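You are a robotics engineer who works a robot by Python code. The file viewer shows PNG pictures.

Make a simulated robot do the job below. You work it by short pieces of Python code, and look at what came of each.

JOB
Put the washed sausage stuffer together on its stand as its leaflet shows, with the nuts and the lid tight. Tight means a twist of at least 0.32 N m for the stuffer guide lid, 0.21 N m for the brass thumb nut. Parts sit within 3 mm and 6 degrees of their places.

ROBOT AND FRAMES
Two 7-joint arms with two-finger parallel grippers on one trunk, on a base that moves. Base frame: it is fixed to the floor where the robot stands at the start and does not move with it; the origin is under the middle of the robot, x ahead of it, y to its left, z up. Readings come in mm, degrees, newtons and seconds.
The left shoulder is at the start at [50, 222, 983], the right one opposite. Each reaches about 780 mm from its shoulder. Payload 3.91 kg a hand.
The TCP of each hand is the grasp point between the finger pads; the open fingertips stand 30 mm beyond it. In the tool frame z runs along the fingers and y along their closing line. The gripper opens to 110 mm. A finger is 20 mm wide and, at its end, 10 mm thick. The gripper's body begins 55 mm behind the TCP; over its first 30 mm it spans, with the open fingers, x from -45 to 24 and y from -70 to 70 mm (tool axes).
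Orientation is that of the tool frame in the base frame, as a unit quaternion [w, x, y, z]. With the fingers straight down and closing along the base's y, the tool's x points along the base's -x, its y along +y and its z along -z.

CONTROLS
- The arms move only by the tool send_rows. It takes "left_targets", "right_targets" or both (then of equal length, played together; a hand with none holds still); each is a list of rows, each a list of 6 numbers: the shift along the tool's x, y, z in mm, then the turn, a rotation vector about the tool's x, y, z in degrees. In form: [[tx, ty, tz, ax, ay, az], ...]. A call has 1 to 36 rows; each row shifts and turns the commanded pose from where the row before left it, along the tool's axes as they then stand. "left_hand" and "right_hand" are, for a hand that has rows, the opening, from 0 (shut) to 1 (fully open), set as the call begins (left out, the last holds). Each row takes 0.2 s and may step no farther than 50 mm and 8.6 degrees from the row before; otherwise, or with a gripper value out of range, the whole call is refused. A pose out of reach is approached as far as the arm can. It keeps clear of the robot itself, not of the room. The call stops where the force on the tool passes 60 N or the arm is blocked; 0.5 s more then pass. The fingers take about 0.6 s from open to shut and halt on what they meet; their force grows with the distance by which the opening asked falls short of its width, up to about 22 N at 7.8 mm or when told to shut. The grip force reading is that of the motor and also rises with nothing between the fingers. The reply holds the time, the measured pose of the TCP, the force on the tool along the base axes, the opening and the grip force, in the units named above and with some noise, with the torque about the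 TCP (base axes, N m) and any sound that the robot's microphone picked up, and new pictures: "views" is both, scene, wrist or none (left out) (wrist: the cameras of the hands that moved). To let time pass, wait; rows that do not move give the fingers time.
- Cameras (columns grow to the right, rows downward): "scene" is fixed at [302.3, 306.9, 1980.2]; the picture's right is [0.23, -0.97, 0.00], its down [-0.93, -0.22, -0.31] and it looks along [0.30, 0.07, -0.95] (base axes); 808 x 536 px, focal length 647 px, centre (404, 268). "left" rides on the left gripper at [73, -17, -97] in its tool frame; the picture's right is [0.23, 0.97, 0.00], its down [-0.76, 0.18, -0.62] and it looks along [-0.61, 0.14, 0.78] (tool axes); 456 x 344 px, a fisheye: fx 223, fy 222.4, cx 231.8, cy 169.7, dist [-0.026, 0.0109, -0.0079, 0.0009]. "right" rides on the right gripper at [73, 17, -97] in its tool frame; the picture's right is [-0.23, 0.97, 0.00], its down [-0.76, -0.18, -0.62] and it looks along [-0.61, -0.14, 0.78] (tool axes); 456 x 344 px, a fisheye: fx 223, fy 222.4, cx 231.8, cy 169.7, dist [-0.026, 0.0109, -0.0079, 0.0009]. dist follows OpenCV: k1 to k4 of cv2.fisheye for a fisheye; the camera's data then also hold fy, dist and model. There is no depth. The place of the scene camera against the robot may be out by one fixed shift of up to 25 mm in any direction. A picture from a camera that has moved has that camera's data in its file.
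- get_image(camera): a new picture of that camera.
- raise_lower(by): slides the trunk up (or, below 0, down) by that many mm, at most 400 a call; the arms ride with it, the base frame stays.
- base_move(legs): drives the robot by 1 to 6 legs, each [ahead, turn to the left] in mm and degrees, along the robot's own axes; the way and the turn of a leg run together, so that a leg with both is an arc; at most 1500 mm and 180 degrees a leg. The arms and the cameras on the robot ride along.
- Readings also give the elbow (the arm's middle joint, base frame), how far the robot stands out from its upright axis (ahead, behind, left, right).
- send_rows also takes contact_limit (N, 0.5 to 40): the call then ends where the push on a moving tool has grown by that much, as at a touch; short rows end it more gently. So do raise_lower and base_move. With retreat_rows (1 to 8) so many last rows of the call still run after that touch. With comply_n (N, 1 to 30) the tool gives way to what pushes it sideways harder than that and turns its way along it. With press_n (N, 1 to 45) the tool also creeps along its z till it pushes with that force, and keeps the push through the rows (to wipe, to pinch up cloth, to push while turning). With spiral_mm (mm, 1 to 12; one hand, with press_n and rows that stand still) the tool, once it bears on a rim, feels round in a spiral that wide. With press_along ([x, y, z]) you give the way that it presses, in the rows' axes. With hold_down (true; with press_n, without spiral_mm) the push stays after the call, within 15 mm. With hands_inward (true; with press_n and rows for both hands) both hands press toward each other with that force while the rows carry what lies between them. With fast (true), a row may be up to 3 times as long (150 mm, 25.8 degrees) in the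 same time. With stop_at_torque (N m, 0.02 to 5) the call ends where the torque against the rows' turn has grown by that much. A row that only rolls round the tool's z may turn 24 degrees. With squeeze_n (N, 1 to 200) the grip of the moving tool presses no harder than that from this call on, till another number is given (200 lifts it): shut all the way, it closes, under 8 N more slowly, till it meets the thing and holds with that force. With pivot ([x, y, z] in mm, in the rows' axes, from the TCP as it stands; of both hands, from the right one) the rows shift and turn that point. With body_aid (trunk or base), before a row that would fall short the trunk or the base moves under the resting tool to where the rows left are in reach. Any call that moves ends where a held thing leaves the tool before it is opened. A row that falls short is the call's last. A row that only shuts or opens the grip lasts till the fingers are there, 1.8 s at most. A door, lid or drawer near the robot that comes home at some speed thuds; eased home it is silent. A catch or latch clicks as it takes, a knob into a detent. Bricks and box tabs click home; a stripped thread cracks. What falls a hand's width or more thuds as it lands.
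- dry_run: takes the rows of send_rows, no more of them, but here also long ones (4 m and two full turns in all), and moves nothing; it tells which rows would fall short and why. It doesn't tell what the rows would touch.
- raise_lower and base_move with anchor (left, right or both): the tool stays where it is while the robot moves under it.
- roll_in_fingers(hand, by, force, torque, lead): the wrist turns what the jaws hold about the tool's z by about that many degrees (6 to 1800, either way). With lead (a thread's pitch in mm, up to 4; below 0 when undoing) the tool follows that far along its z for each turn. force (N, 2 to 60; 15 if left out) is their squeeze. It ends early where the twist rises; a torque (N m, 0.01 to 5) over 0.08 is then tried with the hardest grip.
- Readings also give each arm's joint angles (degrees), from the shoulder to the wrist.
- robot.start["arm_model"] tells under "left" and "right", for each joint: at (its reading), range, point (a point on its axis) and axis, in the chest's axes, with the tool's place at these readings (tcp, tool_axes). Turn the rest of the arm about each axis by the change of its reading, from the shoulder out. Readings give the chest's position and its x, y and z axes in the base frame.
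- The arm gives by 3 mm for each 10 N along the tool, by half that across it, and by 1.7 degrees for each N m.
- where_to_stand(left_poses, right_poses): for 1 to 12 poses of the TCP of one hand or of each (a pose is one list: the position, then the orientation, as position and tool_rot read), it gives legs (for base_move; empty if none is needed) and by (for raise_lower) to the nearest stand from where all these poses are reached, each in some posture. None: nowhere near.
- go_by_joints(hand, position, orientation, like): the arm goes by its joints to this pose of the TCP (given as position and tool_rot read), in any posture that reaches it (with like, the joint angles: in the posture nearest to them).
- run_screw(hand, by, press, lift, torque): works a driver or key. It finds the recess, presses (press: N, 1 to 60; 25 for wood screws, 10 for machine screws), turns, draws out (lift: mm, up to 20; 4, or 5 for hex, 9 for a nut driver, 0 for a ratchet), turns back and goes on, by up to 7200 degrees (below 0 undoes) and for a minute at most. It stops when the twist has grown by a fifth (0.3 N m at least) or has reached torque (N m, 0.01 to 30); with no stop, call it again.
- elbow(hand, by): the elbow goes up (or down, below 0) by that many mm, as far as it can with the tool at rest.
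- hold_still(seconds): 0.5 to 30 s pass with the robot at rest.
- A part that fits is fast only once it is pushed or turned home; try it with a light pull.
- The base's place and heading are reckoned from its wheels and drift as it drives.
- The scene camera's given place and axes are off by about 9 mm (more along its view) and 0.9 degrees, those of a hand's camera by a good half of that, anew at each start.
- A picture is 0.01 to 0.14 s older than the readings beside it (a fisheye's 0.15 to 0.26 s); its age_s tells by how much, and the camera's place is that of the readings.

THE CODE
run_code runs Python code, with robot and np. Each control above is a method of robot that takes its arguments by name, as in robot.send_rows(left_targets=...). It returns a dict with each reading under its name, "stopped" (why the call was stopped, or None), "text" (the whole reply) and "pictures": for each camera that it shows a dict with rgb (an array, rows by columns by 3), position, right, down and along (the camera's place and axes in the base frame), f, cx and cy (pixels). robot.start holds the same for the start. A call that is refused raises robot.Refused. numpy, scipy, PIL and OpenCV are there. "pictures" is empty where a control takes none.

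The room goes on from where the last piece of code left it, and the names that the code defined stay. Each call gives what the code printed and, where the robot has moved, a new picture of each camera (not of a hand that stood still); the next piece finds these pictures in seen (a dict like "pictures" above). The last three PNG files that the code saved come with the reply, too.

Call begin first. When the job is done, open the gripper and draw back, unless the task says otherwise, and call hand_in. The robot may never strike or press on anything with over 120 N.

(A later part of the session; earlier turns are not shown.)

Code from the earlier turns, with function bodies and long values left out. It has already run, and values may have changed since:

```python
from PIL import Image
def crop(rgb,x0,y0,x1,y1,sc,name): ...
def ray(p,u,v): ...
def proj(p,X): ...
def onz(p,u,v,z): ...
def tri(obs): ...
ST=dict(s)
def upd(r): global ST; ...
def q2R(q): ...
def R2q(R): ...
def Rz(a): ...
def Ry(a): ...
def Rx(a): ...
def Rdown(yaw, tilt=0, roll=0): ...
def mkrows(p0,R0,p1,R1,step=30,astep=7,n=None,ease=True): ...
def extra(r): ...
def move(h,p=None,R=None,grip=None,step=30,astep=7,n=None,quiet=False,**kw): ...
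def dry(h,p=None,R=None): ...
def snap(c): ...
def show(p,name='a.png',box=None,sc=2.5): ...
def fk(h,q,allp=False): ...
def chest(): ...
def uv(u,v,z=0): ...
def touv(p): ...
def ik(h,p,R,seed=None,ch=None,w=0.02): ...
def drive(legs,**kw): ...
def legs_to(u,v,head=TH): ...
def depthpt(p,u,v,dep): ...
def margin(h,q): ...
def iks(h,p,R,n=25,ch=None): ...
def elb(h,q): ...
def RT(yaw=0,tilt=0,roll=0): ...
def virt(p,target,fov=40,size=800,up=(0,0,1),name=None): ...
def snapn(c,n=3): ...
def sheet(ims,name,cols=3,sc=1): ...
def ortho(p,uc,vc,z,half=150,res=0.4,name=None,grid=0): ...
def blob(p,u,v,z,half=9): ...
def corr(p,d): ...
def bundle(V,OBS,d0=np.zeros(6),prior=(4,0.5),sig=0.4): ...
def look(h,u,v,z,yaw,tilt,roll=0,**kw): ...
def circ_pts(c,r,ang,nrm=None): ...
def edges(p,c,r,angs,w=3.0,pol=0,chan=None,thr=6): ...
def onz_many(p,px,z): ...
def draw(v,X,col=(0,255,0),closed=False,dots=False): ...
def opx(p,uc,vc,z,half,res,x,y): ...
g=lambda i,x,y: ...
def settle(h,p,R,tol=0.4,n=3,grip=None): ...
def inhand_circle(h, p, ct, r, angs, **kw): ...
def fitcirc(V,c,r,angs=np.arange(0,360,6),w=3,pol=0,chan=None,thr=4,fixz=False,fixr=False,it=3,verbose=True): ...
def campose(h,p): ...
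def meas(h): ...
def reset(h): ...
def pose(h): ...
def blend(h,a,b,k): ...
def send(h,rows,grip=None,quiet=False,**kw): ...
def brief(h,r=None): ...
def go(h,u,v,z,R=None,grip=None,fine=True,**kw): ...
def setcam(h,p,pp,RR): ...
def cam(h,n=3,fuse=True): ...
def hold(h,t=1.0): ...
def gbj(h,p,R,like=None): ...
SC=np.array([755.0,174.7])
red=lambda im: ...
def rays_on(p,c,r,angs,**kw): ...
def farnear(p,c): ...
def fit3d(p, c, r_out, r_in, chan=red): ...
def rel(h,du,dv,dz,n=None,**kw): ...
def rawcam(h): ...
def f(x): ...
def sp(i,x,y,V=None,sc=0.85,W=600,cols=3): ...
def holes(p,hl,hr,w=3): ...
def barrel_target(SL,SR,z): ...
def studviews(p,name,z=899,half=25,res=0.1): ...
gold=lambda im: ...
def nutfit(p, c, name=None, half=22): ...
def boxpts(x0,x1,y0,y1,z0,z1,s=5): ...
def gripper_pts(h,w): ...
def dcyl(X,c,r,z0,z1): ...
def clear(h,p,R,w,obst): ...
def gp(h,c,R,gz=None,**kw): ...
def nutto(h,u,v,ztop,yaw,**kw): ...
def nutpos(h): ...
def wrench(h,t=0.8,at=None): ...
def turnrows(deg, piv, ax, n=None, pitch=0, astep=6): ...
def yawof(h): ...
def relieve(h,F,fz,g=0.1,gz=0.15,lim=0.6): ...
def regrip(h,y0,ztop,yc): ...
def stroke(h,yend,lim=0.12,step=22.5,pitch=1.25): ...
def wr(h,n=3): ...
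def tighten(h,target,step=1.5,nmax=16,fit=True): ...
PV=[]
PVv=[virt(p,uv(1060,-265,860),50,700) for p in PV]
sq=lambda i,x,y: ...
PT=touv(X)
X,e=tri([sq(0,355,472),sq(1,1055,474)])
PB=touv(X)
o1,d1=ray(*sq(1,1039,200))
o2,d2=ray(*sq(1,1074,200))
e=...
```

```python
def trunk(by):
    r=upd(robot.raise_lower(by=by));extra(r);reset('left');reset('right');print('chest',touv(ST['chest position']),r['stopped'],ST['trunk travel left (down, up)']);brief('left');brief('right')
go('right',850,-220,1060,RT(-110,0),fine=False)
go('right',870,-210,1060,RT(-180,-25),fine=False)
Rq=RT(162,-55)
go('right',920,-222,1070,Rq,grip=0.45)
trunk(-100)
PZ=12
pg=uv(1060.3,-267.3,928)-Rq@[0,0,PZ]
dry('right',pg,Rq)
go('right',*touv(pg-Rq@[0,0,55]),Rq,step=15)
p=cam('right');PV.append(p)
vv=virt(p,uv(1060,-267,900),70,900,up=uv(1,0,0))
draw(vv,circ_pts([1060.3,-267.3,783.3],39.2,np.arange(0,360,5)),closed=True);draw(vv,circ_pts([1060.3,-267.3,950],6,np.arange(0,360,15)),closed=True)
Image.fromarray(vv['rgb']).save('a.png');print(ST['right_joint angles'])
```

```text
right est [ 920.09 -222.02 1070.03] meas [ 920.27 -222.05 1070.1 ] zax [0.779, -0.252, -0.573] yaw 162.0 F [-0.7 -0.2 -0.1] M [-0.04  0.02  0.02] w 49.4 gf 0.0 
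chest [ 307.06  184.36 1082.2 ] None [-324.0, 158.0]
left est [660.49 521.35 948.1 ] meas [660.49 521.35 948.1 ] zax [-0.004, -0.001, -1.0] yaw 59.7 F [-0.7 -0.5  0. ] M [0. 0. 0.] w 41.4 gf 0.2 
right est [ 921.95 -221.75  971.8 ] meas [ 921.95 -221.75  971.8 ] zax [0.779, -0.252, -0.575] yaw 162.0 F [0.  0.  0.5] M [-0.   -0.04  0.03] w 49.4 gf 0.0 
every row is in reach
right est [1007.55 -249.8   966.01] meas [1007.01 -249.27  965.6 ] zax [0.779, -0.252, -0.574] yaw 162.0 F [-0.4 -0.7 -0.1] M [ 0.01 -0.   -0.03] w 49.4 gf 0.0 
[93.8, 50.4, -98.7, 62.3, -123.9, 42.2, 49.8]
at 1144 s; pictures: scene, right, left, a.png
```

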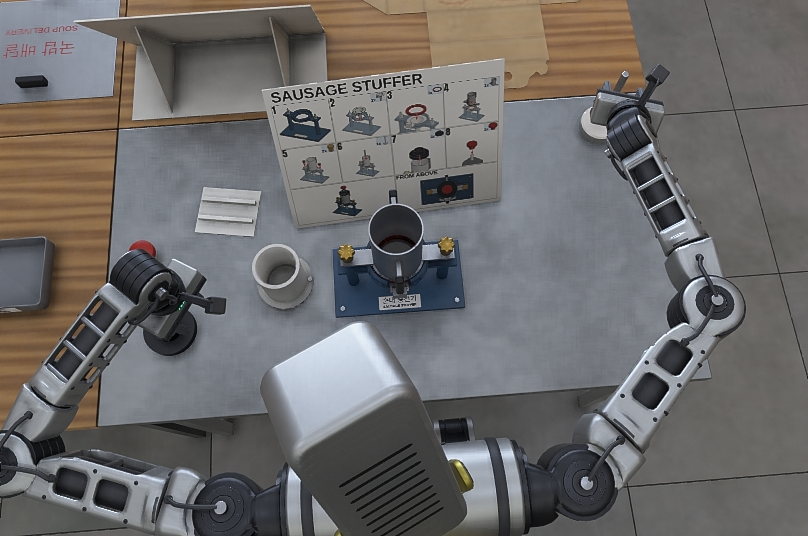

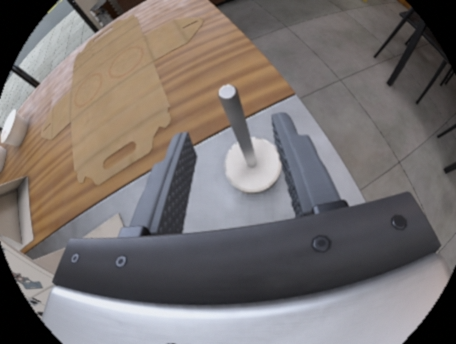

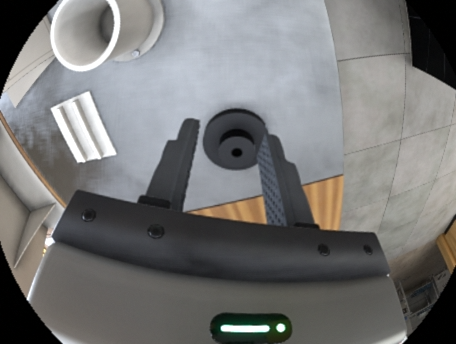

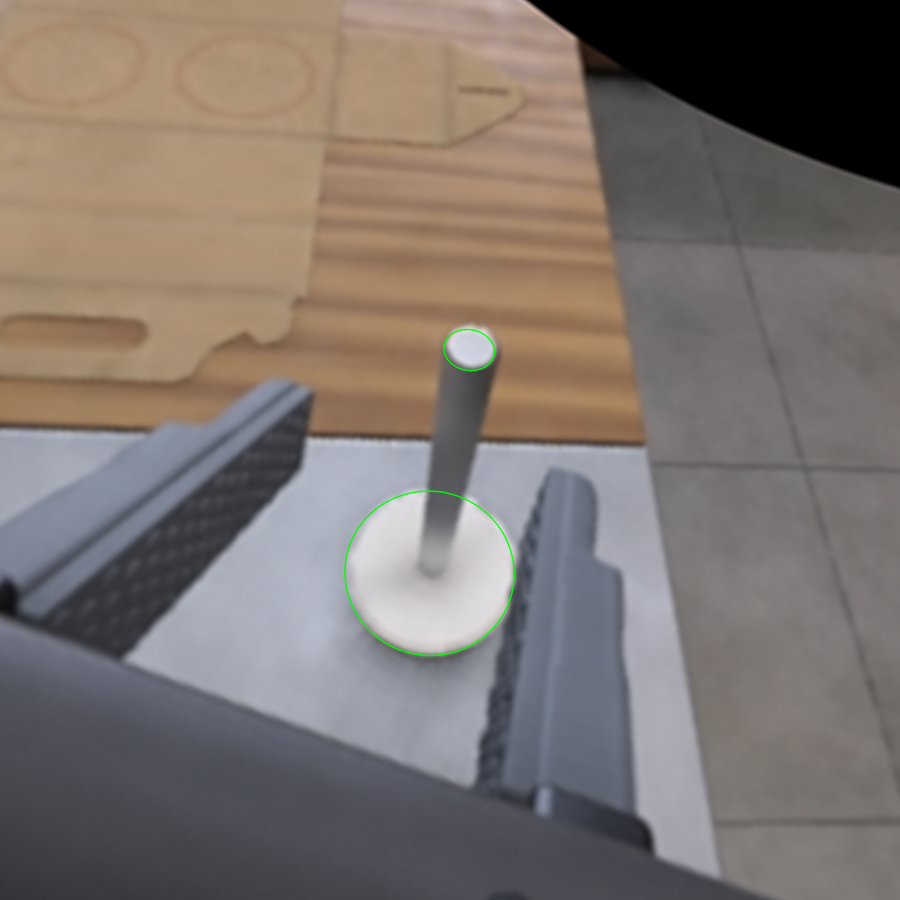

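```python
t0_,_=fitcirc([p],[1060.3,-267.3,950],5.5,np.arange(0,360,15),w=2.5,pol=-1,fixz=True)
pg=uv(t0_[0],t0_[1],928)-Rq@[0,0,PZ]
r=move('right',pg,Rq,step=5,contact_limit=3)
p=cam('right');t1,_=fitcirc([p],t0_,5.5,np.arange(0,360,15),w=2.5,pol=-1,fixz=True)
pp,RR=pose('right');d=RR.T@(uv(*t1)-pp);print(d);assert abs(d[1])<3
send('right',[[0,d[1],0,0,0,0]],quiet=True)
r=send('right',[[0]*6]*6,grip=0,squeeze_n=7)
r=send('right',[[0]*6]*2,grip=0,squeeze_n=200)
p=cam('right');t1,_=fitcirc([p],t1,5.5,np.arange(0,360,15),w=2.5,pol=-1,fixz=True)
pp,RR=pose('right');PTt=RR.T@(uv(*t1)-pp);PDt=RR.T@(uv(t1[0],t1[1],783.3)-pp);print(PTt,PDt)
rel('right',-3,1,25,n=8);hold('right')
p=cam('right');pp,RR=pose('right')
vv=virt(p,pp+RR@PTt,60,900,up=uv(1,0,0))
draw(vv,circ_pts(touv(pp+RR@PDt),39.2,np.arange(0,360,5)),closed=True);draw(vv,circ_pts(touv(pp+RR@PTt),6,np.arange(0,360,15)),closed=True)
Image.fromarray(vv['rgb']).save('a.png')
```

```text
circle [1061.38 -267.93  950.  ] r 5.89 n 24 mad 0.15
right est [1051.57 -265.09  934.52] meas [1050.64 -265.48  933.8 ] zax [0.78, -0.252, -0.573] yaw 162.1 F [ 0.4 -0.5 -1.4] M [0.   0.01 0.02] w 49.4 gf 0.0 
circle [1061.72 -267.33  950.  ] r 5.84 n 24 mad 0.08
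[18.91 -0.82 -0.32]
right est [1051.39 -264.44  934.22] meas [1050.38 -264.66  933.3 ] zax [0.78, -0.251, -0.574] yaw 162.1 F [0.  0.4 0.5] M [-0.03  0.03  0.01] w 13.9 gf 6.2 
right est [1051.39 -264.44  934.22] meas [1050.38 -264.66  933.3 ] zax [0.78, -0.251, -0.574] yaw 162.1 F [ 0.4 -0.2  0.5] M [-0.03  0.02  0.01] w 13.6 gf 21.9 
circle [1060.64 -267.59  950.  ] r 5.79 n 24 mad 0.08
[18.72 -0.11 -0.97] [-117.81    0.04   94.67]
right est [1048.21 -263.63  958.76] meas [1048.5  -263.64  957.4 ] zax [0.78, -0.251, -0.574] yaw 162.1 F [ 0.6 -0.1 -3.1] M [-0.02  0.02 -0.03] w 13.6 gf 21.8 
right est [1048.21 -263.63  958.76] meas [1048.44 -263.83  957.1 ] zax [0.78, -0.251, -0.574] yaw 162.1 F [ 0.  -0.3 -2.7] M [ 0.01  0.01 -0.01] w 13.6 gf 21.9
at 1156 s; pictures: scene, right, a.png
```

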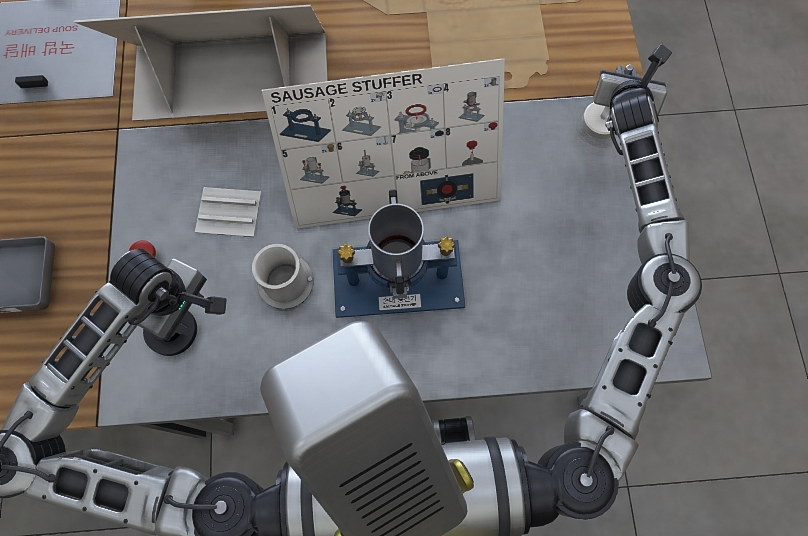

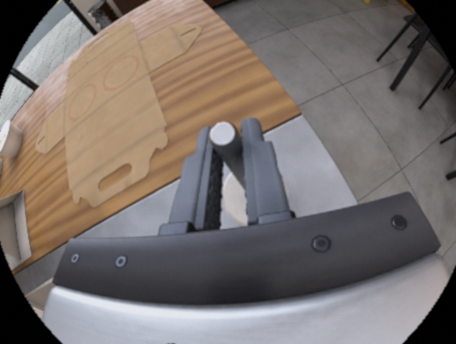

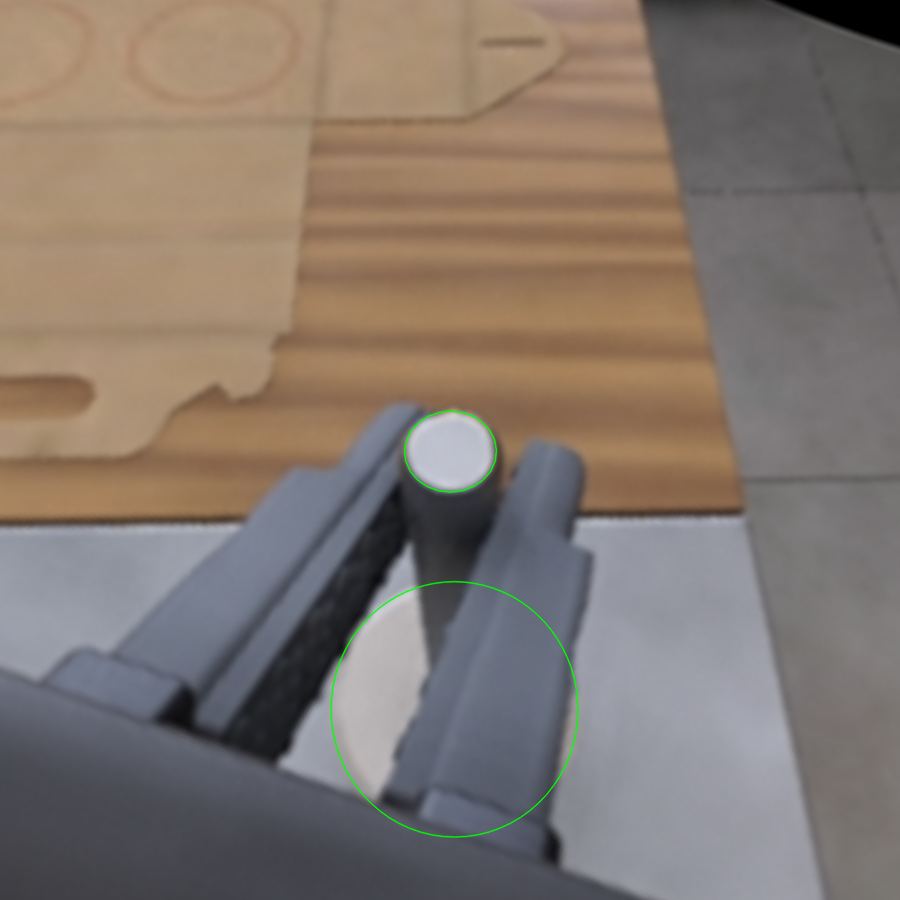

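```python
def pistto(u,v,ztop,yaw,**kw):
    R=RT(yaw,-55);return go('right',*touv(uv(u,v,ztop)-R@PTt),R,**kw)
pistto(920,-225,1040,162,step=20,fine=False)
trunk(100)
pistto(840,-130,1245,-150,step=20,fine=False)
dry('right',uv(*SC,1245)-RT(-110,-55)@PTt,RT(-110,-55))
pistto(*SC,1245,-110,step=20)
print(ST['right_joint angles'],touv(ST['right_elbow']))
go('left',700,400,1120,RT(20,10),fine=False,grip=1)
dry('left',uv(690,270,1110),RT(-45,30))
go('left',690,270,1110,RT(-45,30))
pl=cam('left');print(ST['left_joint angles'])
pp,RR=pose('right');dc=touv(pp+RR@PDt);print(dc)
vv=virt(pl,uv(*SC,1050),55,900)
draw(vv,circ_pts(dc,39.2,np.arange(0,360,5)),closed=True);draw(vv,circ_pts([*SC,1025.8],41,np.arange(0,360,5)),closed=True)
Image.fromarray(vv['rgb']).save('a.png')
```

```text
chest [ 307.88  184.62 1187.4 ] None [-429.0, 54.0]
left est [ 661.2  520.6 1047.3] meas [ 661.2  520.6 1047.3] zax [-0.006, -0.0, -1.0] yaw 59.7 F [-0.2  0.1 -0.1] M [ 0.03 -0.01  0.02] w 41.4 gf 0.1 
right est [ 911.6  -221.26 1122.4 ] meas [ 911.6  -221.26 1122.4 ] zax [0.779, -0.25, -0.575] yaw 162.2 F [-1.3  0.5 -2.4] M [0.   0.04 0.02] w 13.6 gf 22.2 
every row is in reach
right est [ 752.42  165.23 1228.8 ] meas [ 753.84  165.05 1228.2 ] zax [0.281, 0.769, -0.574] yaw -110.1 F [ 0.2  0.5 -2.5] M [-0.03 -0.03 -0.03] w 13.6 gf 21.8 
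[108.1, 45.9, -82.7, 109.3, -69.2, 49.8, -1.9] [ 578.99 -231.37 1260.  ]
every row is in reach
left est [ 690.32  270.17 1110.13] meas [ 690.97  270.52 1110.4 ] zax [0.354, -0.353, -0.866] yaw -45.0 F [-0.5  0.2 -0.3] M [0.   0.01 0.02] w 109.7 gf 0.1 
[91.4, 45.3, -72.3, 127.9, -95.7, 80.0, -142.8]
[ 755.77  174.48 1077.99]
at 1172 s; pictures: scene, right, left, a.png
```

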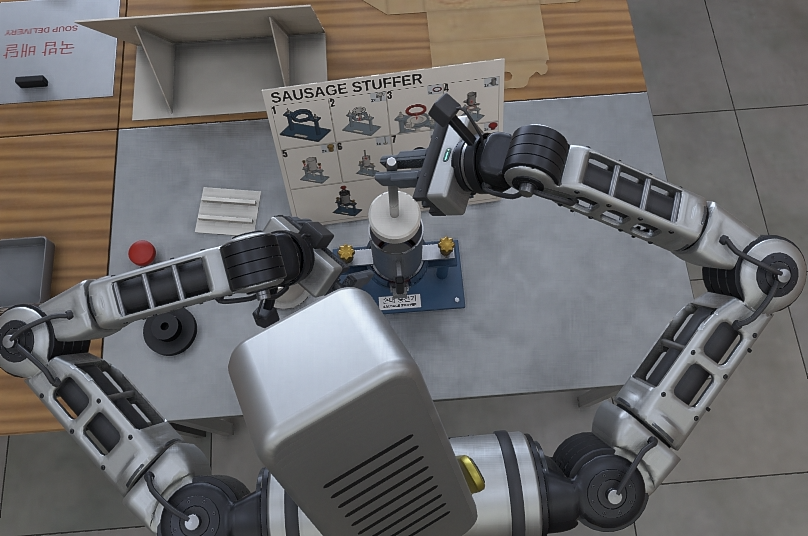

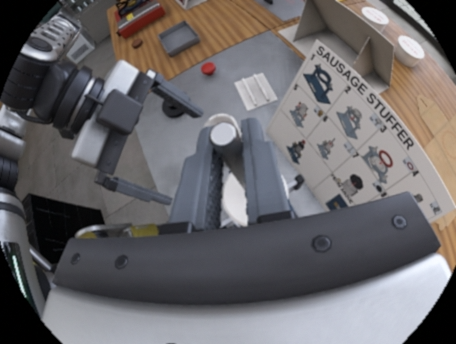

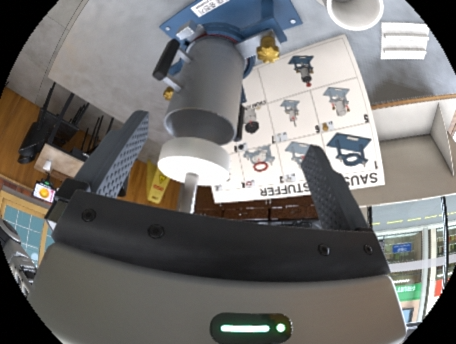

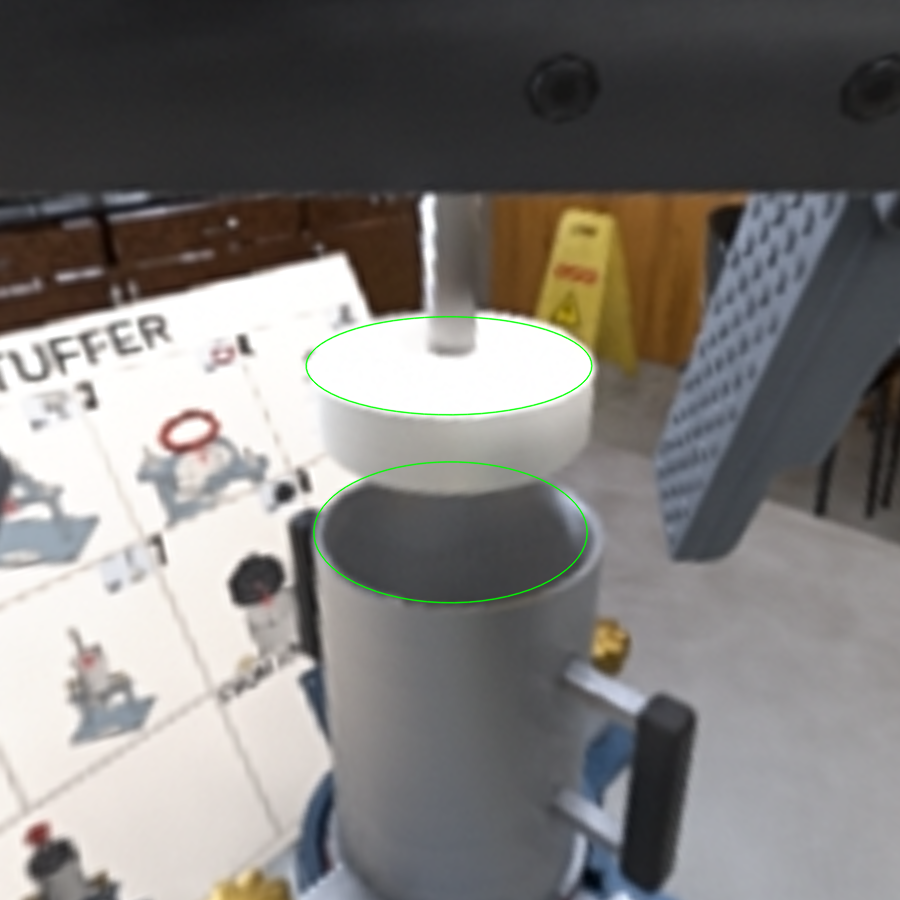

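```python
pistto(754.0,173.6,1225,-110,step=6)
pl1=cam('left')
go('left',650,215,1120,RT(-5,25))
pl2=cam('left')
pp,RR=pose('right');dc=touv(pp+RR@PDt);print(dc)
ims=[]
for pl in(pl1,pl2):
    vv=virt(pl,uv(*SC,1035),36,750)
    ims.append(vv['rgb'].copy())
    draw(vv,circ_pts(dc,39.2,np.arange(0,360,5)),dots=True);draw(vv,circ_pts(dc-[0,0,23],39.2,np.arange(0,360,5)),dots=True)
    draw(vv,circ_pts([754.25,173.0,1025.8],41,np.arange(0,360,5)),(255,0,0),dots=True);draw(vv,circ_pts([754.25,173.0,1025.8],44,np.arange(0,360,5)),(255,0,0),dots=True)
    ims[-1]=vv['rgb']
sheet(ims,'a.png',2)
```

```text
right est [ 750.82  164.07 1209.15] meas [ 751.17  163.6  1209.3 ] zax [0.281, 0.769, -0.574] yaw -110.1 F [-0.3  0.8 -2.4] M [-0.    0.03 -0.04] w 13.6 gf 21.4 
left est [ 649.86  215.39 1119.33] meas [ 649.58  216.18 1118.  ] zax [0.422, -0.036, -0.906] yaw -5.0 F [ 1.2 -0.2 -0.2] M [0.   0.01 0.  ] w 109.7 gf 0.0 
[ 754.3   173.31 1058.34]
at 1177 s; pictures: scene, right, left, a.png
```

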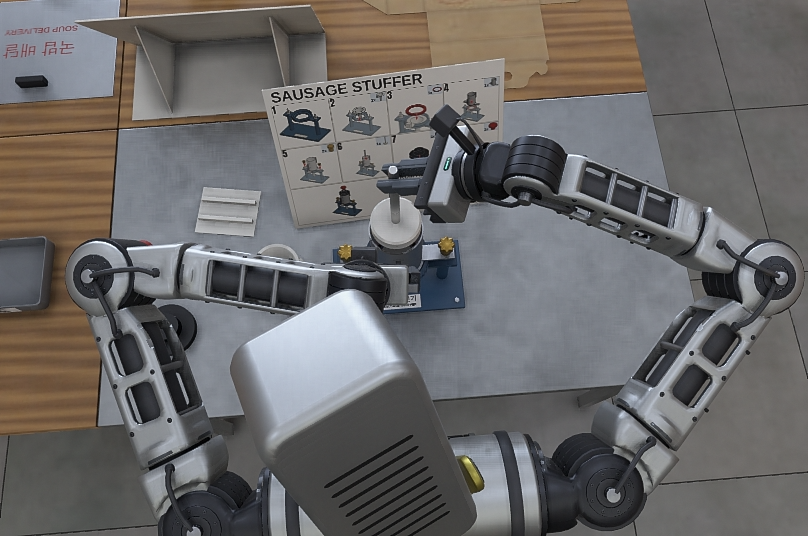

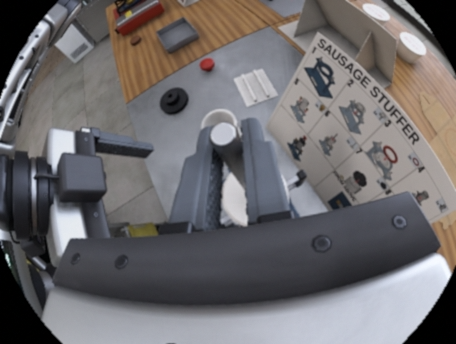

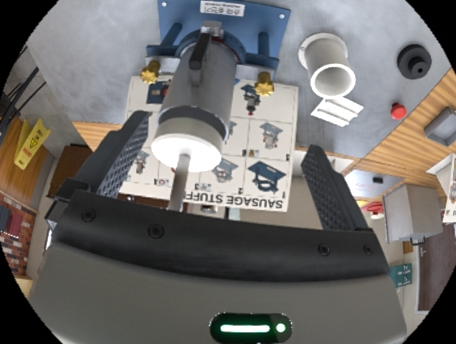

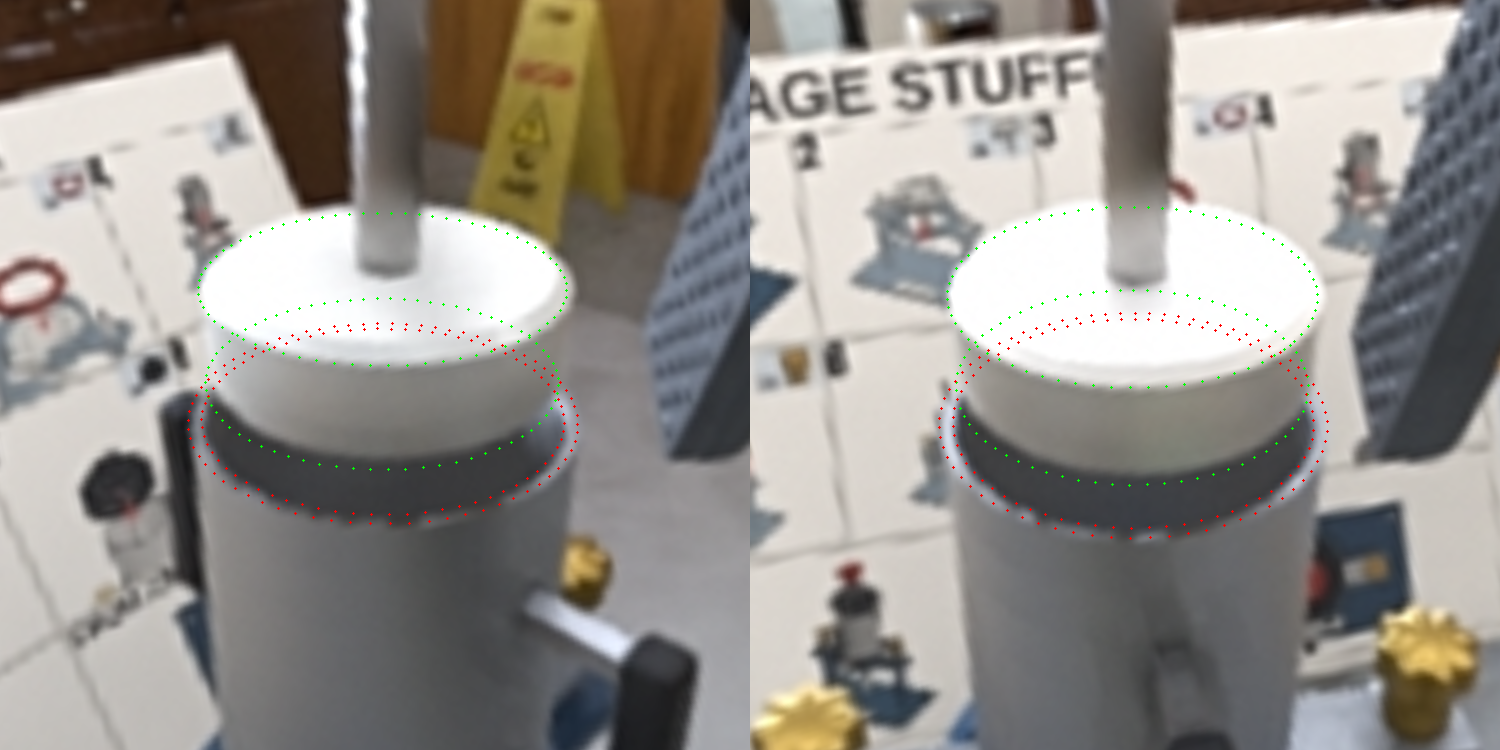

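```python
go('left',670,310,1130,RT(-30,25))
rel('right',0,0.5,0,quiet=True)
r=rel('right',0,0,-30,n=24,contact_limit=3)
hold('right')
pp,RR=pose('right');print(touv(pp+RR@PTt))
pl=cam('left');virt(pl,uv(*SC,1035),45,800,name='a.png');
```

```text
left est [ 669.98  309.77 1130.7 ] meas [ 669.93  309.31 1132.1 ] zax [0.367, -0.211, -0.906] yaw -30.0 F [-1.   0.1 -0.5] M [-0.    0.03  0.  ] w 109.7 gf 0.1 
right est [ 750.93  164.33 1179.04] meas [ 750.88  164.01 1178.2 ] zax [0.282, 0.768, -0.575] yaw -110.2 F [-0.2 -0.5 -2.3] M [-0.05  0.01 -0.03] w 13.6 gf 21.8 
right est [ 750.93  164.33 1179.04] meas [ 750.72  164.48 1178.2 ] zax [0.282, 0.768, -0.575] yaw -110.2 F [ 1.1  0.5 -2.5] M [-0.02  0.01 -0.01] w 13.6 gf 22.0 
[ 754.25  173.73 1194.92]
at 1185 s; pictures: scene, right, left, a.png
```

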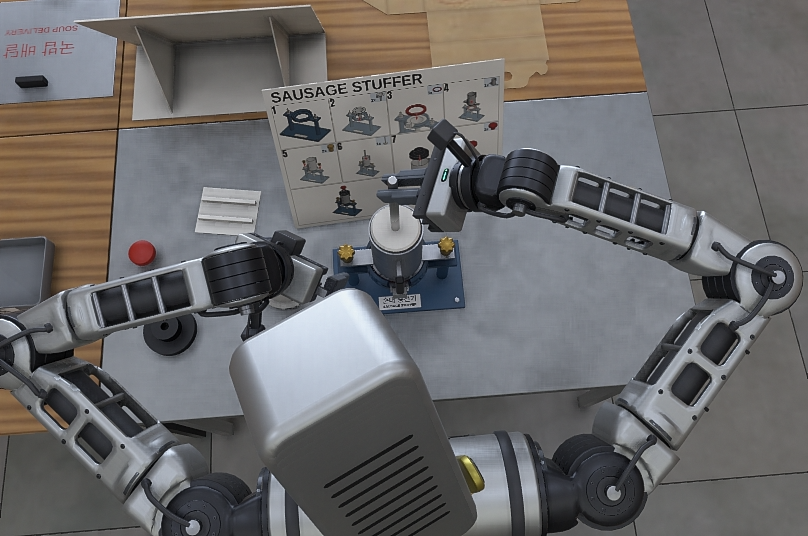

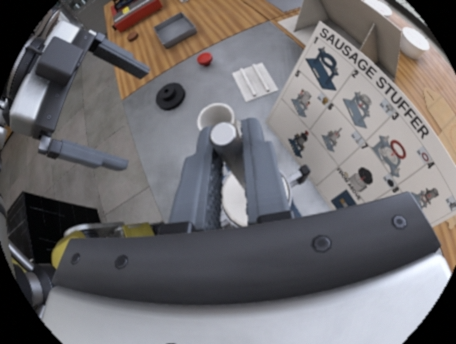

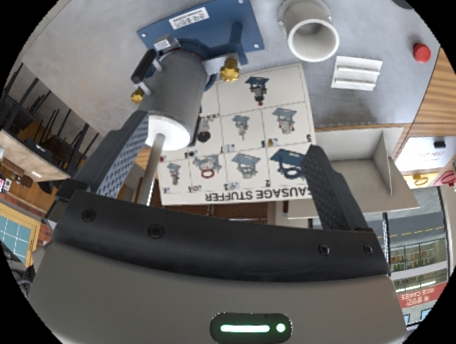

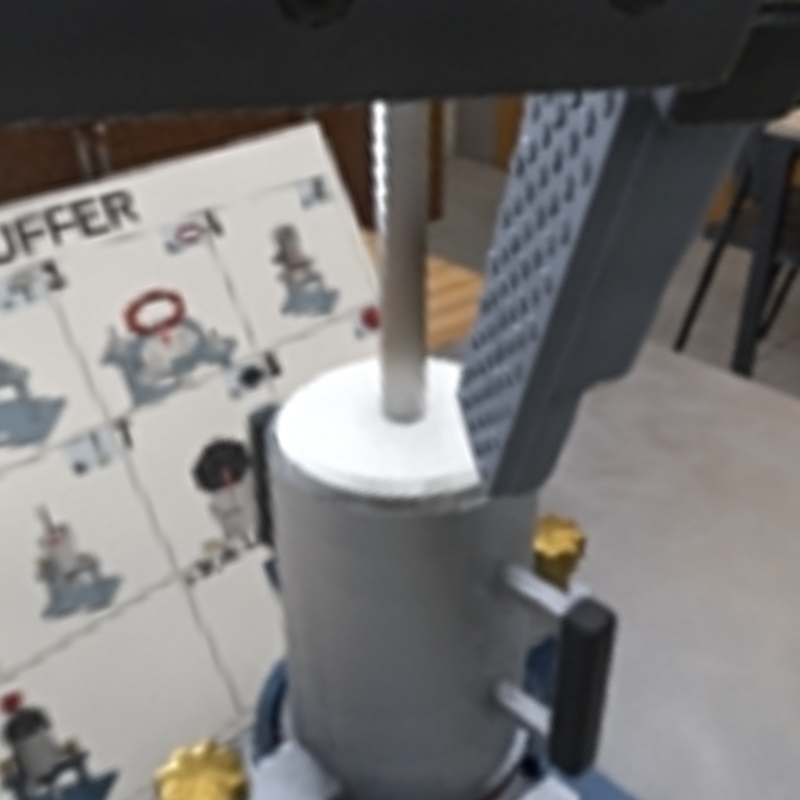

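```python
r=rel('right',0.2,0.2,-90,n=24,contact_limit=4)
hold('right')
if not r['stopped']:
    r=rel('right',0,0,-26,n=26,contact_limit=5)
    hold('right')
pp,RR=pose('right');print('rod top',touv(pp+RR@PTt))
pl=cam('left');virt(pl,uv(*SC,1035),55,800,name='a.png');
```

```text
right est [ 751.39  164.88 1088.26] meas [ 751.91  165.57 1086.7 ] zax [0.283, 0.768, -0.575] yaw -110.2 F [-0.1  0.7 -2.5] M [ 0.03 -0.01 -0.03] w 13.6 gf 21.7 
right est [ 751.39  164.88 1088.26] meas [ 751.94  165.67 1086.9 ] zax [0.283, 0.768, -0.575] yaw -110.2 F [ 0.6 -0.7 -1.6] M [-0.    0.02 -0.02] w 13.6 gf 21.4 
right est [ 751.87  166.11 1067.4 ] meas [ 751.87  166.11 1067.4 ] zax [0.286, 0.77, -0.571] yaw -110.3 F [-0.4  0.5 -0.3] M [ 0.06 -0.02  0.  ] w 13.6 gf 22.2 STOP: stopped in row 25 (right hand): the force on the tool changed by as much as was asked; the commanded pose now 
right est [ 751.87  166.11 1067.4 ] meas [ 751.87  166.11 1067.4 ] zax [0.286, 0.77, -0.571] yaw -110.3 F [ 0.2 -0.4 -0.2] M [ 0.07 -0.05  0.01] w 13.6 gf 21.6 
rod top [ 755.18  175.42 1083.33]
at 1199 s; pictures: scene, right, a.png
```

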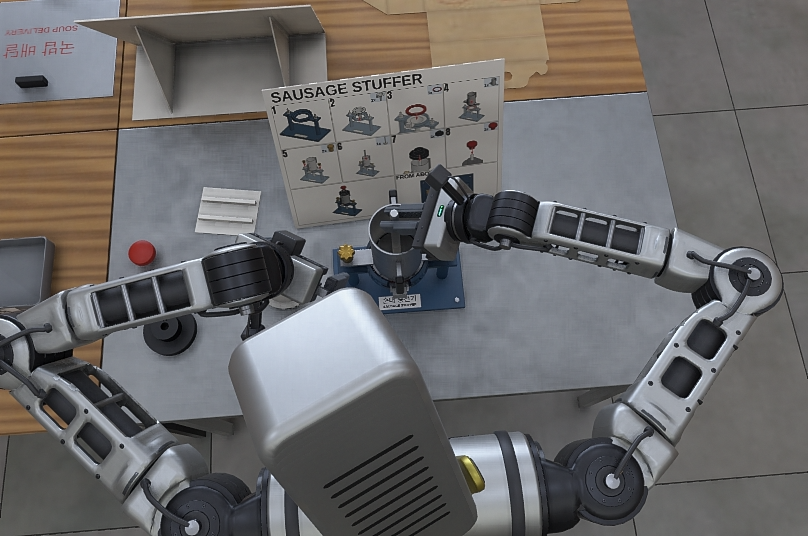

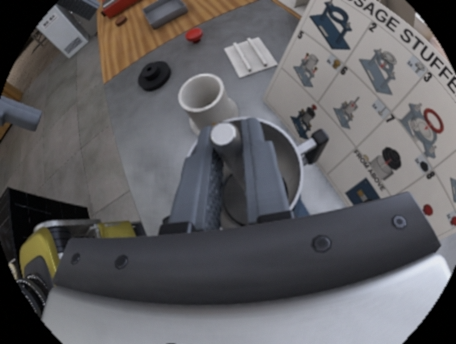

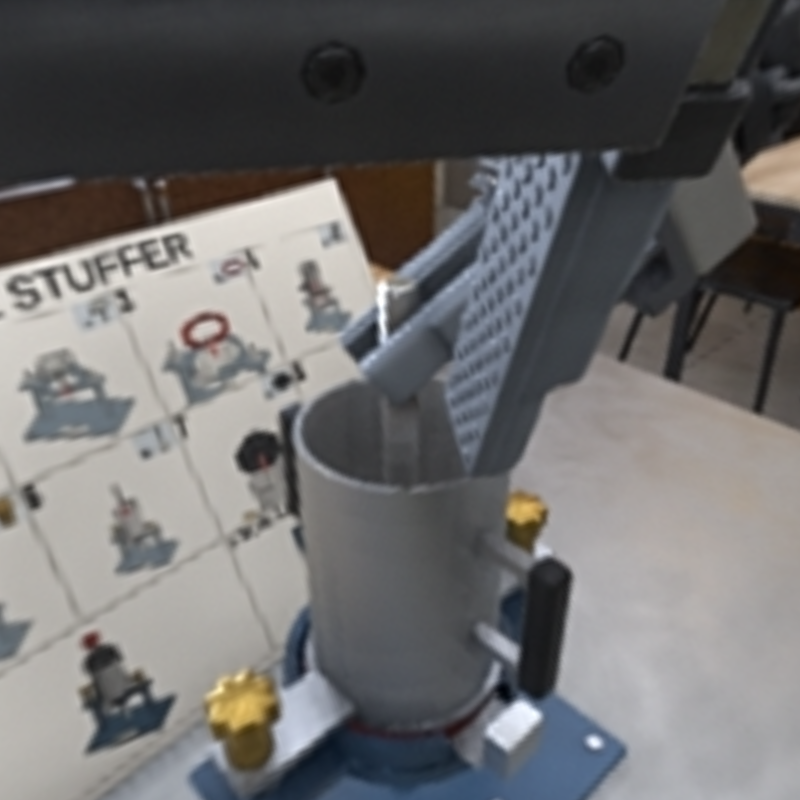

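```python
send('right',[[0]*6]*3,grip=0.35)
send('right',[[0,0,-8,0,0,0]]*2+[[0,0,-20,0,0,0]]*4)
go('right',720,-80,1180,RT(-90,-20),fine=False)
go('right',680,-150,1150,RT(-80,0),fine=False)
go('left',700,280,1180,RT(0,10),fine=False)
TV=[]
for (u,v,z,yaw,tilt) in [(790,185,1160,0,0),(755,200,1160,90,0),(755,175,1150,45,0)]:
    go('left',u,v,z,RT(yaw,tilt));TV.append(cam('left'))
rim=fitcirc(TV,[754.3,173.5,1025.8],41,np.arange(0,360,5),w=2.5,pol=1)
rod=fitcirc(TV,[754.5,174,1084],5.8,np.arange(0,360,15),w=3,pol=-1)
for p in TV:
    a,_=fitcirc([p],rim[0],rim[1],np.arange(0,360,5),w=2.5,pol=1,fixz=True,verbose=False);b,_=fitcirc([p],rod[0],rod[1],np.arange(0,360,15),w=2.5,pol=-1,fixz=True,verbose=False);print(a,b,b-a)
sheet([virt(p,uv(*SC,1040),50,600,up=uv(1,0,0))['rgb'] for p in TV[:2]],'a.png',2,1.2)
```

```text
right est [ 751.87  166.11 1067.4 ] meas [ 751.97  166.08 1067.3 ] zax [0.286, 0.77, -0.571] yaw -110.3 F [-0.2  0.5  0. ] M [-0.03  0.01  0.01] w 39.0 gf 0.1 
right est [ 723.54   92.26 1122.7 ] meas [ 722.61   92.32 1123.2 ] zax [0.285, 0.769, -0.572] yaw -110.3 F [-0.6  0.5  0.2] M [ 0.01 -0.   -0.01] w 39.0 gf 0.1 
left est [ 790.45  185.02 1159.7 ] meas [ 791.35  185.05 1159.1 ] zax [-0.001, 0.001, -1.0] yaw 0.0 F [-0.6 -0.3 -0.1] M [ 0.    0.   -0.01] w 109.7 gf 0.1 
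left est [ 755.23  200.09 1159.9 ] meas [ 755.7   200.27 1159.7 ] zax [0.001, 0.001, -1.0] yaw 90.0 F [ 0.1  0.2 -0.2] M [ 0.01 -0.01  0.  ] w 109.7 gf 0.0 
left est [ 754.78  175.03 1149.87] meas [ 754.33  175.09 1149.6 ] zax [-0.002, -0.0, -1.0] yaw 45.0 F [0.3 0.5 0.2] M [-0.03  0.01  0.01] w 109.7 gf 0.0 
circle [ 753.99  173.88 1023.89] r 41.25 n 216 mad 0.20
circle [ 754.51  174.56 1084.6 ] r 6.45 n 72 mad 0.31
[ 753.28  173.74 1023.89] [ 754.31  174.45 1084.6 ] [ 1.03  0.71 60.71]
[ 754.1   173.88 1023.89] [ 754.83  174.73 1084.6 ] [ 0.73  0.85 60.71]
[ 754.22  173.97 1023.89] [ 755.12  174.16 1084.6 ] [ 0.9   0.2  60.71]
at 1216 s; pictures: scene, right, left, a.png
```

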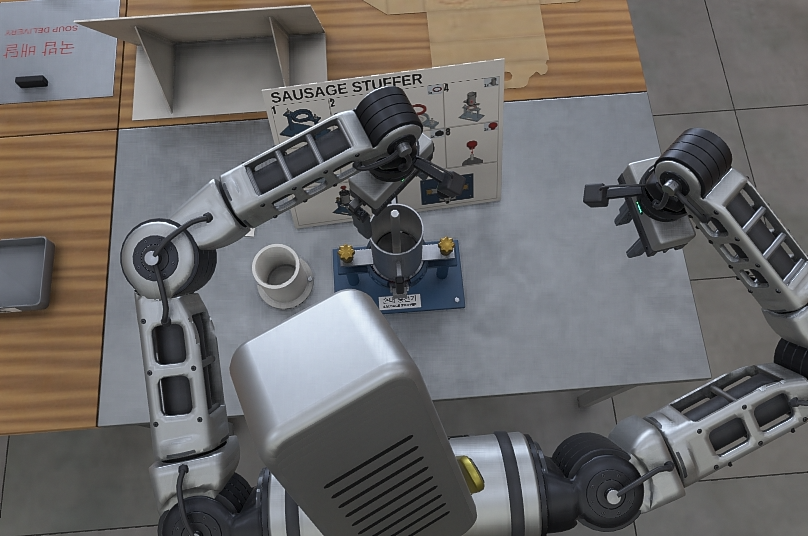

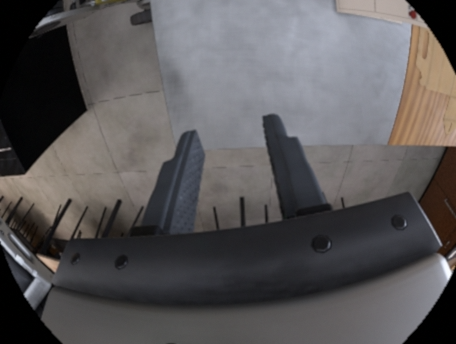

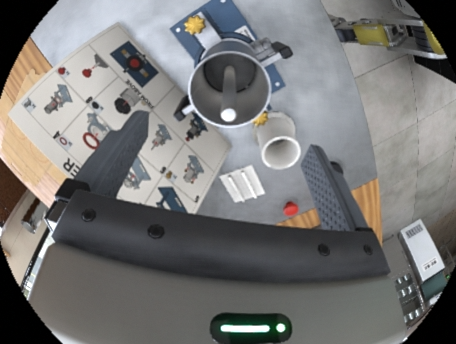

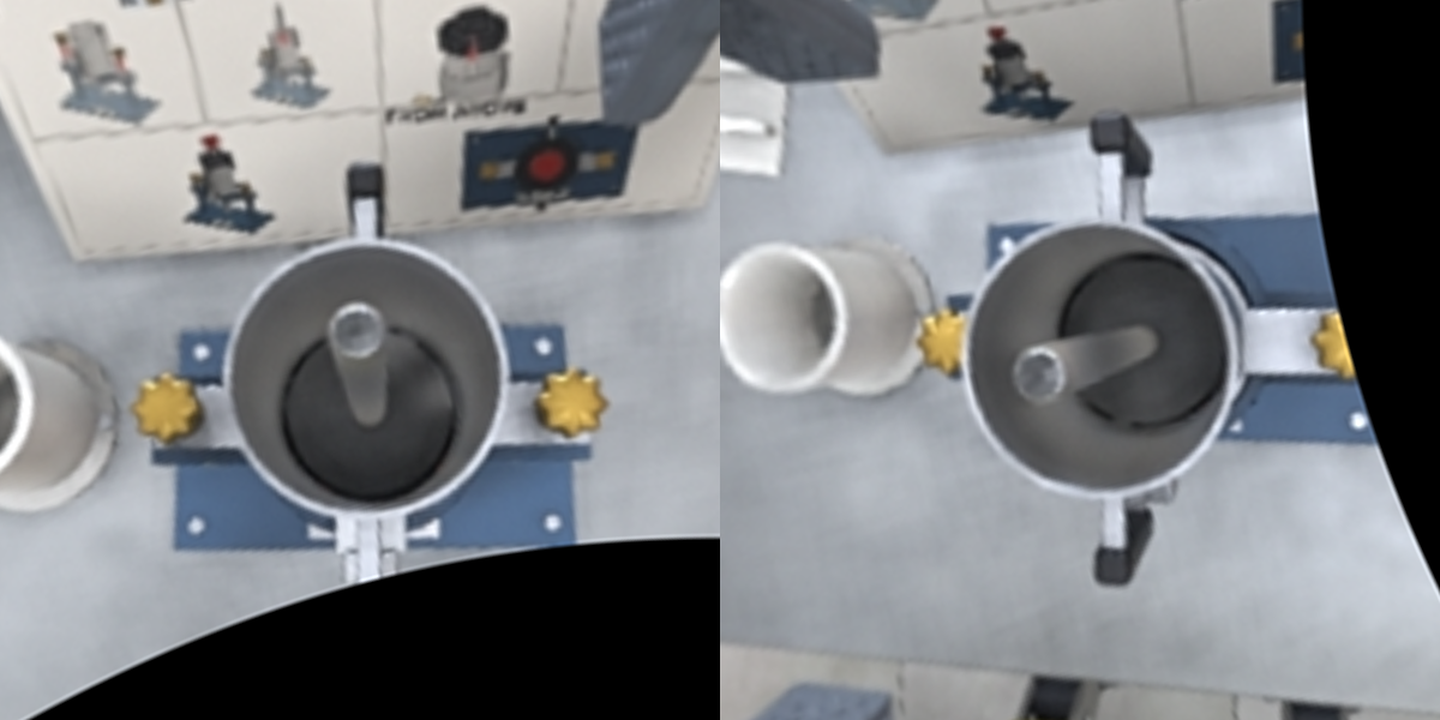

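```python
go('left',730,380,1150,RT(70),fine=False)
go('left',690,580,950,RT(90),fine=False,grip=0.7)
go('left',679.1,614.1,860,RT(90),step=20)
p=cam('left');c,r_=fitcirc([p],[679.1,614.1,800],7.4,np.arange(0,360,15),w=2.5,pol=1,thr=3,fixz=True)
assert len(edges(p,[679,614,777.4],48.9,np.arange(-90,200,6),w=3,pol=1,thr=10))>30
r=move('left',uv(c[0],c[1],811),RT(90),step=5,contact_limit=3)
p=cam('left');c,r_=fitcirc([p],c,7.4,np.arange(0,360,15),w=2.5,pol=1,thr=3,fixz=True)
pp,RR=pose('left');d=RR.T@(uv(*c)-pp);print(d);assert np.hypot(d[0],d[1])<3
send('left',[[d[0],d[1],0,0,0,0]],quiet=True)
r=send('left',[[0]*6]*6,grip=0,squeeze_n=9)
r=send('left',[[0]*6]*2,grip=0,squeeze_n=200)
p=cam('left');c,r_=fitcirc([p],c,7.4,np.arange(0,360,15),w=2.5,pol=1,thr=3,fixz=True)
pp,RR=pose('left');LT=RR.T@(uv(*c)-pp);print(LT)
rel('left',0,0,40,n=8);hold('left')
p=cam('left');pp,RR=pose('left');c=touv(pp+RR@LT)
print(inhand_circle('left',p,LT,7.4,np.arange(0,360,15),w=2.5,pol=1,thr=3,fixz=True))
print(inhand_circle('left',p,LT+[0,0,22.6],48.9,np.arange(-150,-30,4),w=3,pol=1,thr=6,fixz=True,fixr=True))
vv=virt(p,uv(*c),70,900);draw(vv,circ_pts(c,7.4,np.arange(0,360,15)),dots=True);draw(vv,circ_pts(c,25,np.arange(0,360,5)),dots=True);draw(vv,circ_pts(c-[0,0,22.6],48.9,np.arange(0,360,3)),dots=True)
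Image.fromarray(np.clip(vv['rgb'].astype(float)*1.6,0,255).astype(np.uint8)).save('a.png')
```

```text
left est [679.17 614.08 860.03] meas [679.32 614.03 860.1 ] zax [-0.0, 0.0, -1.0] yaw 89.9 F [-0.8  0.5 -0.1] M [ 0.02  0.   -0.02] w 76.8 gf 0.1 
circle [679.88 613.63 800.  ] r 7.58 n 24 mad 0.07
left est [679.86 613.61 810.35] meas [679.8  613.56 808.4 ] zax [0.0, 0.0, -1.0] yaw 90.1 F [ 0.1  0.6 -0.4] M [-0.01  0.   -0.01] w 76.8 gf 0.0 
circle [679.17 613.68 800.  ] r 7.62 n 24 mad 0.07
[ 0.16  0.84 10.13]
left est [679.17 613.77 809.88] meas [679.04 614.12 808.8 ] zax [0.001, 0.001, -1.0] yaw 90.2 F [-0.6 -0.5  0.4] M [-0.03  0.03 -0.02] w 49.6 gf 7.7 
left est [679.17 613.77 809.88] meas [679.04 614.12 808.8 ] zax [0.001, 0.001, -1.0] yaw 90.2 F [-1.  -0.2  0.2] M [-0.08  0.01 -0.03] w 49.2 gf 21.3 
circle [678.99 613.33 800.  ] r 7.59 n 24 mad 0.05
[0.6  0.09 9.68]
left est [678.89 614.13 849.75] meas [678.02 615.18 850.1 ] zax [0.002, 0.001, -1.0] yaw 90.2 F [-0.8 -0.2 -0.3] M [0.03 0.02 0.  ] w 49.2 gf 21.5 
left est [678.89 614.13 849.75] meas [677.89 615.12 849.8 ] zax [0.002, 0.001, -1.0] yaw 90.2 F [ 0.1 -0.3 -0.7] M [ 0.02 -0.02 -0.03] w 49.2 gf 21.2 
circle [678.92 613.58 840.12] r 7.56 n 24 mad 0.07
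(array([0.59, 0.11, 9.68]), np.float64(7.557081836276044))
circle [680.58 611.71 817.52] r 48.90 n 30 mad 0.52
(array([ 2.48, -1.51, 32.28]), np.float64(48.9))
at 1234 s; pictures: scene, left, a.png
```

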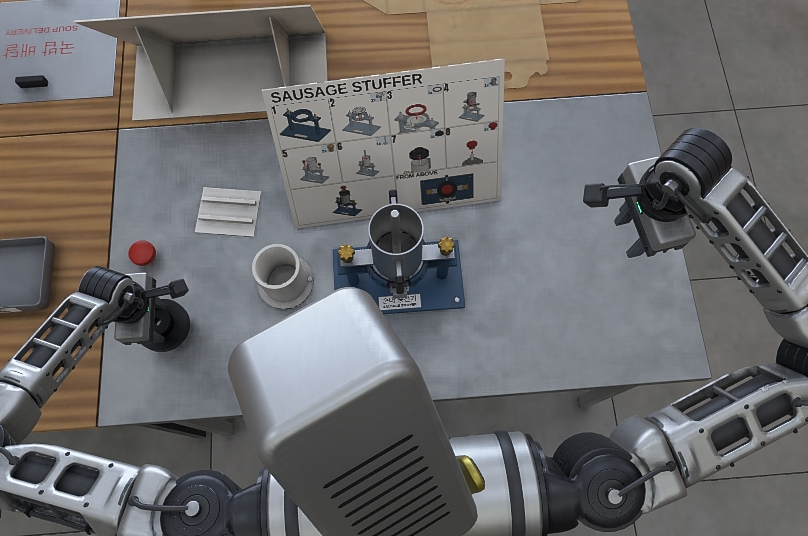

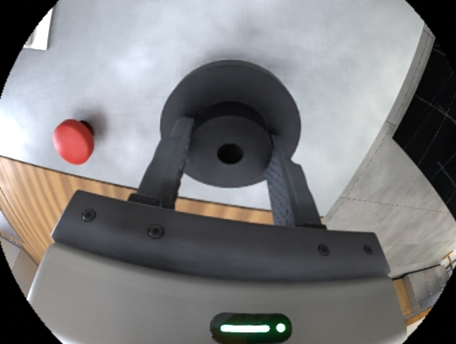

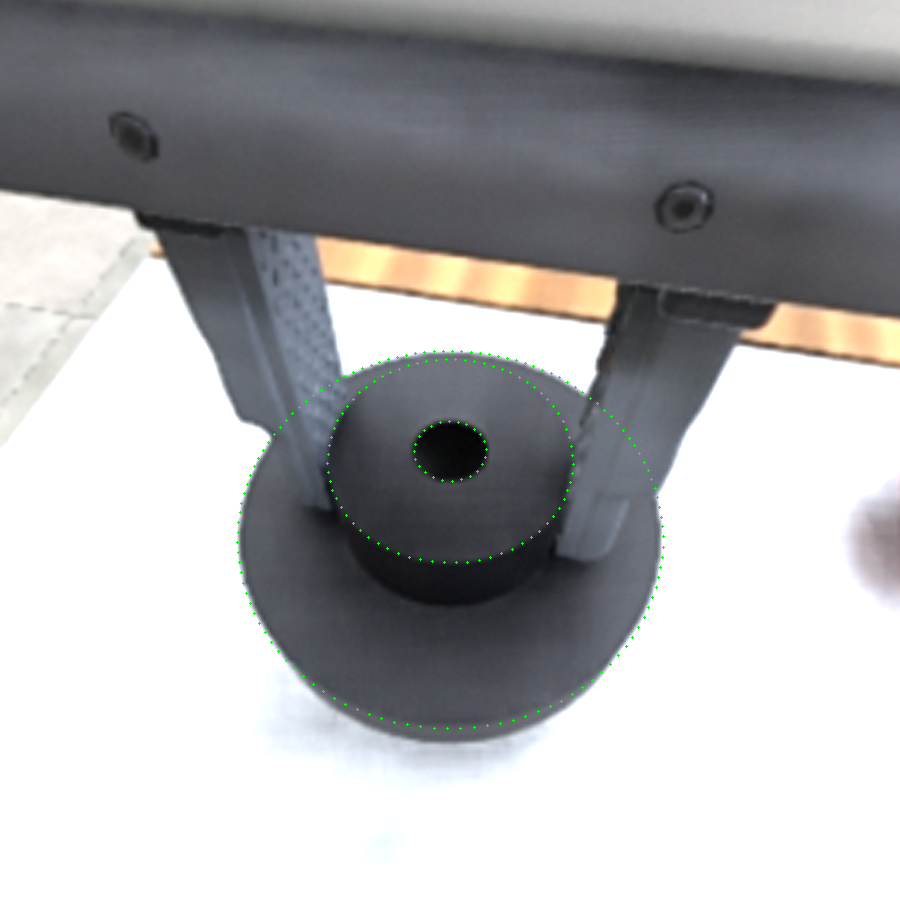

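```python
LT=np.array([0.6,0.1,9.6])
def lidto(u,v,ztop,yaw,**kw):
    R=RT(yaw);return go('left',*touv(uv(u,v,ztop)-R@LT),R,**kw)
lidto(690,560,1000,110,fine=False,step=25)
lidto(720,400,1160,150,fine=False,step=25)
lidto(735,200,1160,200,fine=False,step=25)
d=-62*np.array([np.cos(np.radians(45)),np.sin(np.radians(45))])
lidto(754.7+d[0],174.4+d[1],1140,225,step=15)
p=cam('left',5)
a,_=fitcirc([p],rim[0],rim[1],np.arange(-45,135,4),w=2.5,pol=1,fixz=True,fixr=True);b,_=fitcirc([p],rod[0],rod[1],np.arange(0,360,15),w=2.5,pol=-1,fixz=True)
vv=virt(p,uv(*SC,1060),50,800,up=uv(1,0,0));draw(vv,circ_pts(b,6.4,np.arange(0,360,15)),dots=True);draw(vv,circ_pts(a,41,np.arange(0,360,5)),dots=True);Image.fromarray(vv['rgb']).save('a.png')
print(ST['left_joint angles'])
```

```text
left est [ 710.16  129.95 1149.83] meas [ 709.74  129.43 1150.3 ] zax [0.001, -0.001, -1.0] yaw -135.0 F [-0.4  0.4 -0.5] M [ 0.01  0.01 -0.02] w 49.2 gf 21.6 
circle [ 754.74  173.43 1023.89] r 41.25 n 27 mad 0.10
circle [ 755.39  173.68 1084.6 ] r 5.83 n 24 mad 0.10
[117.7, 1.5, -95.5, 78.8, -62.0, 91.1, 119.7]
at 1244 s; pictures: scene, left, a.png
```

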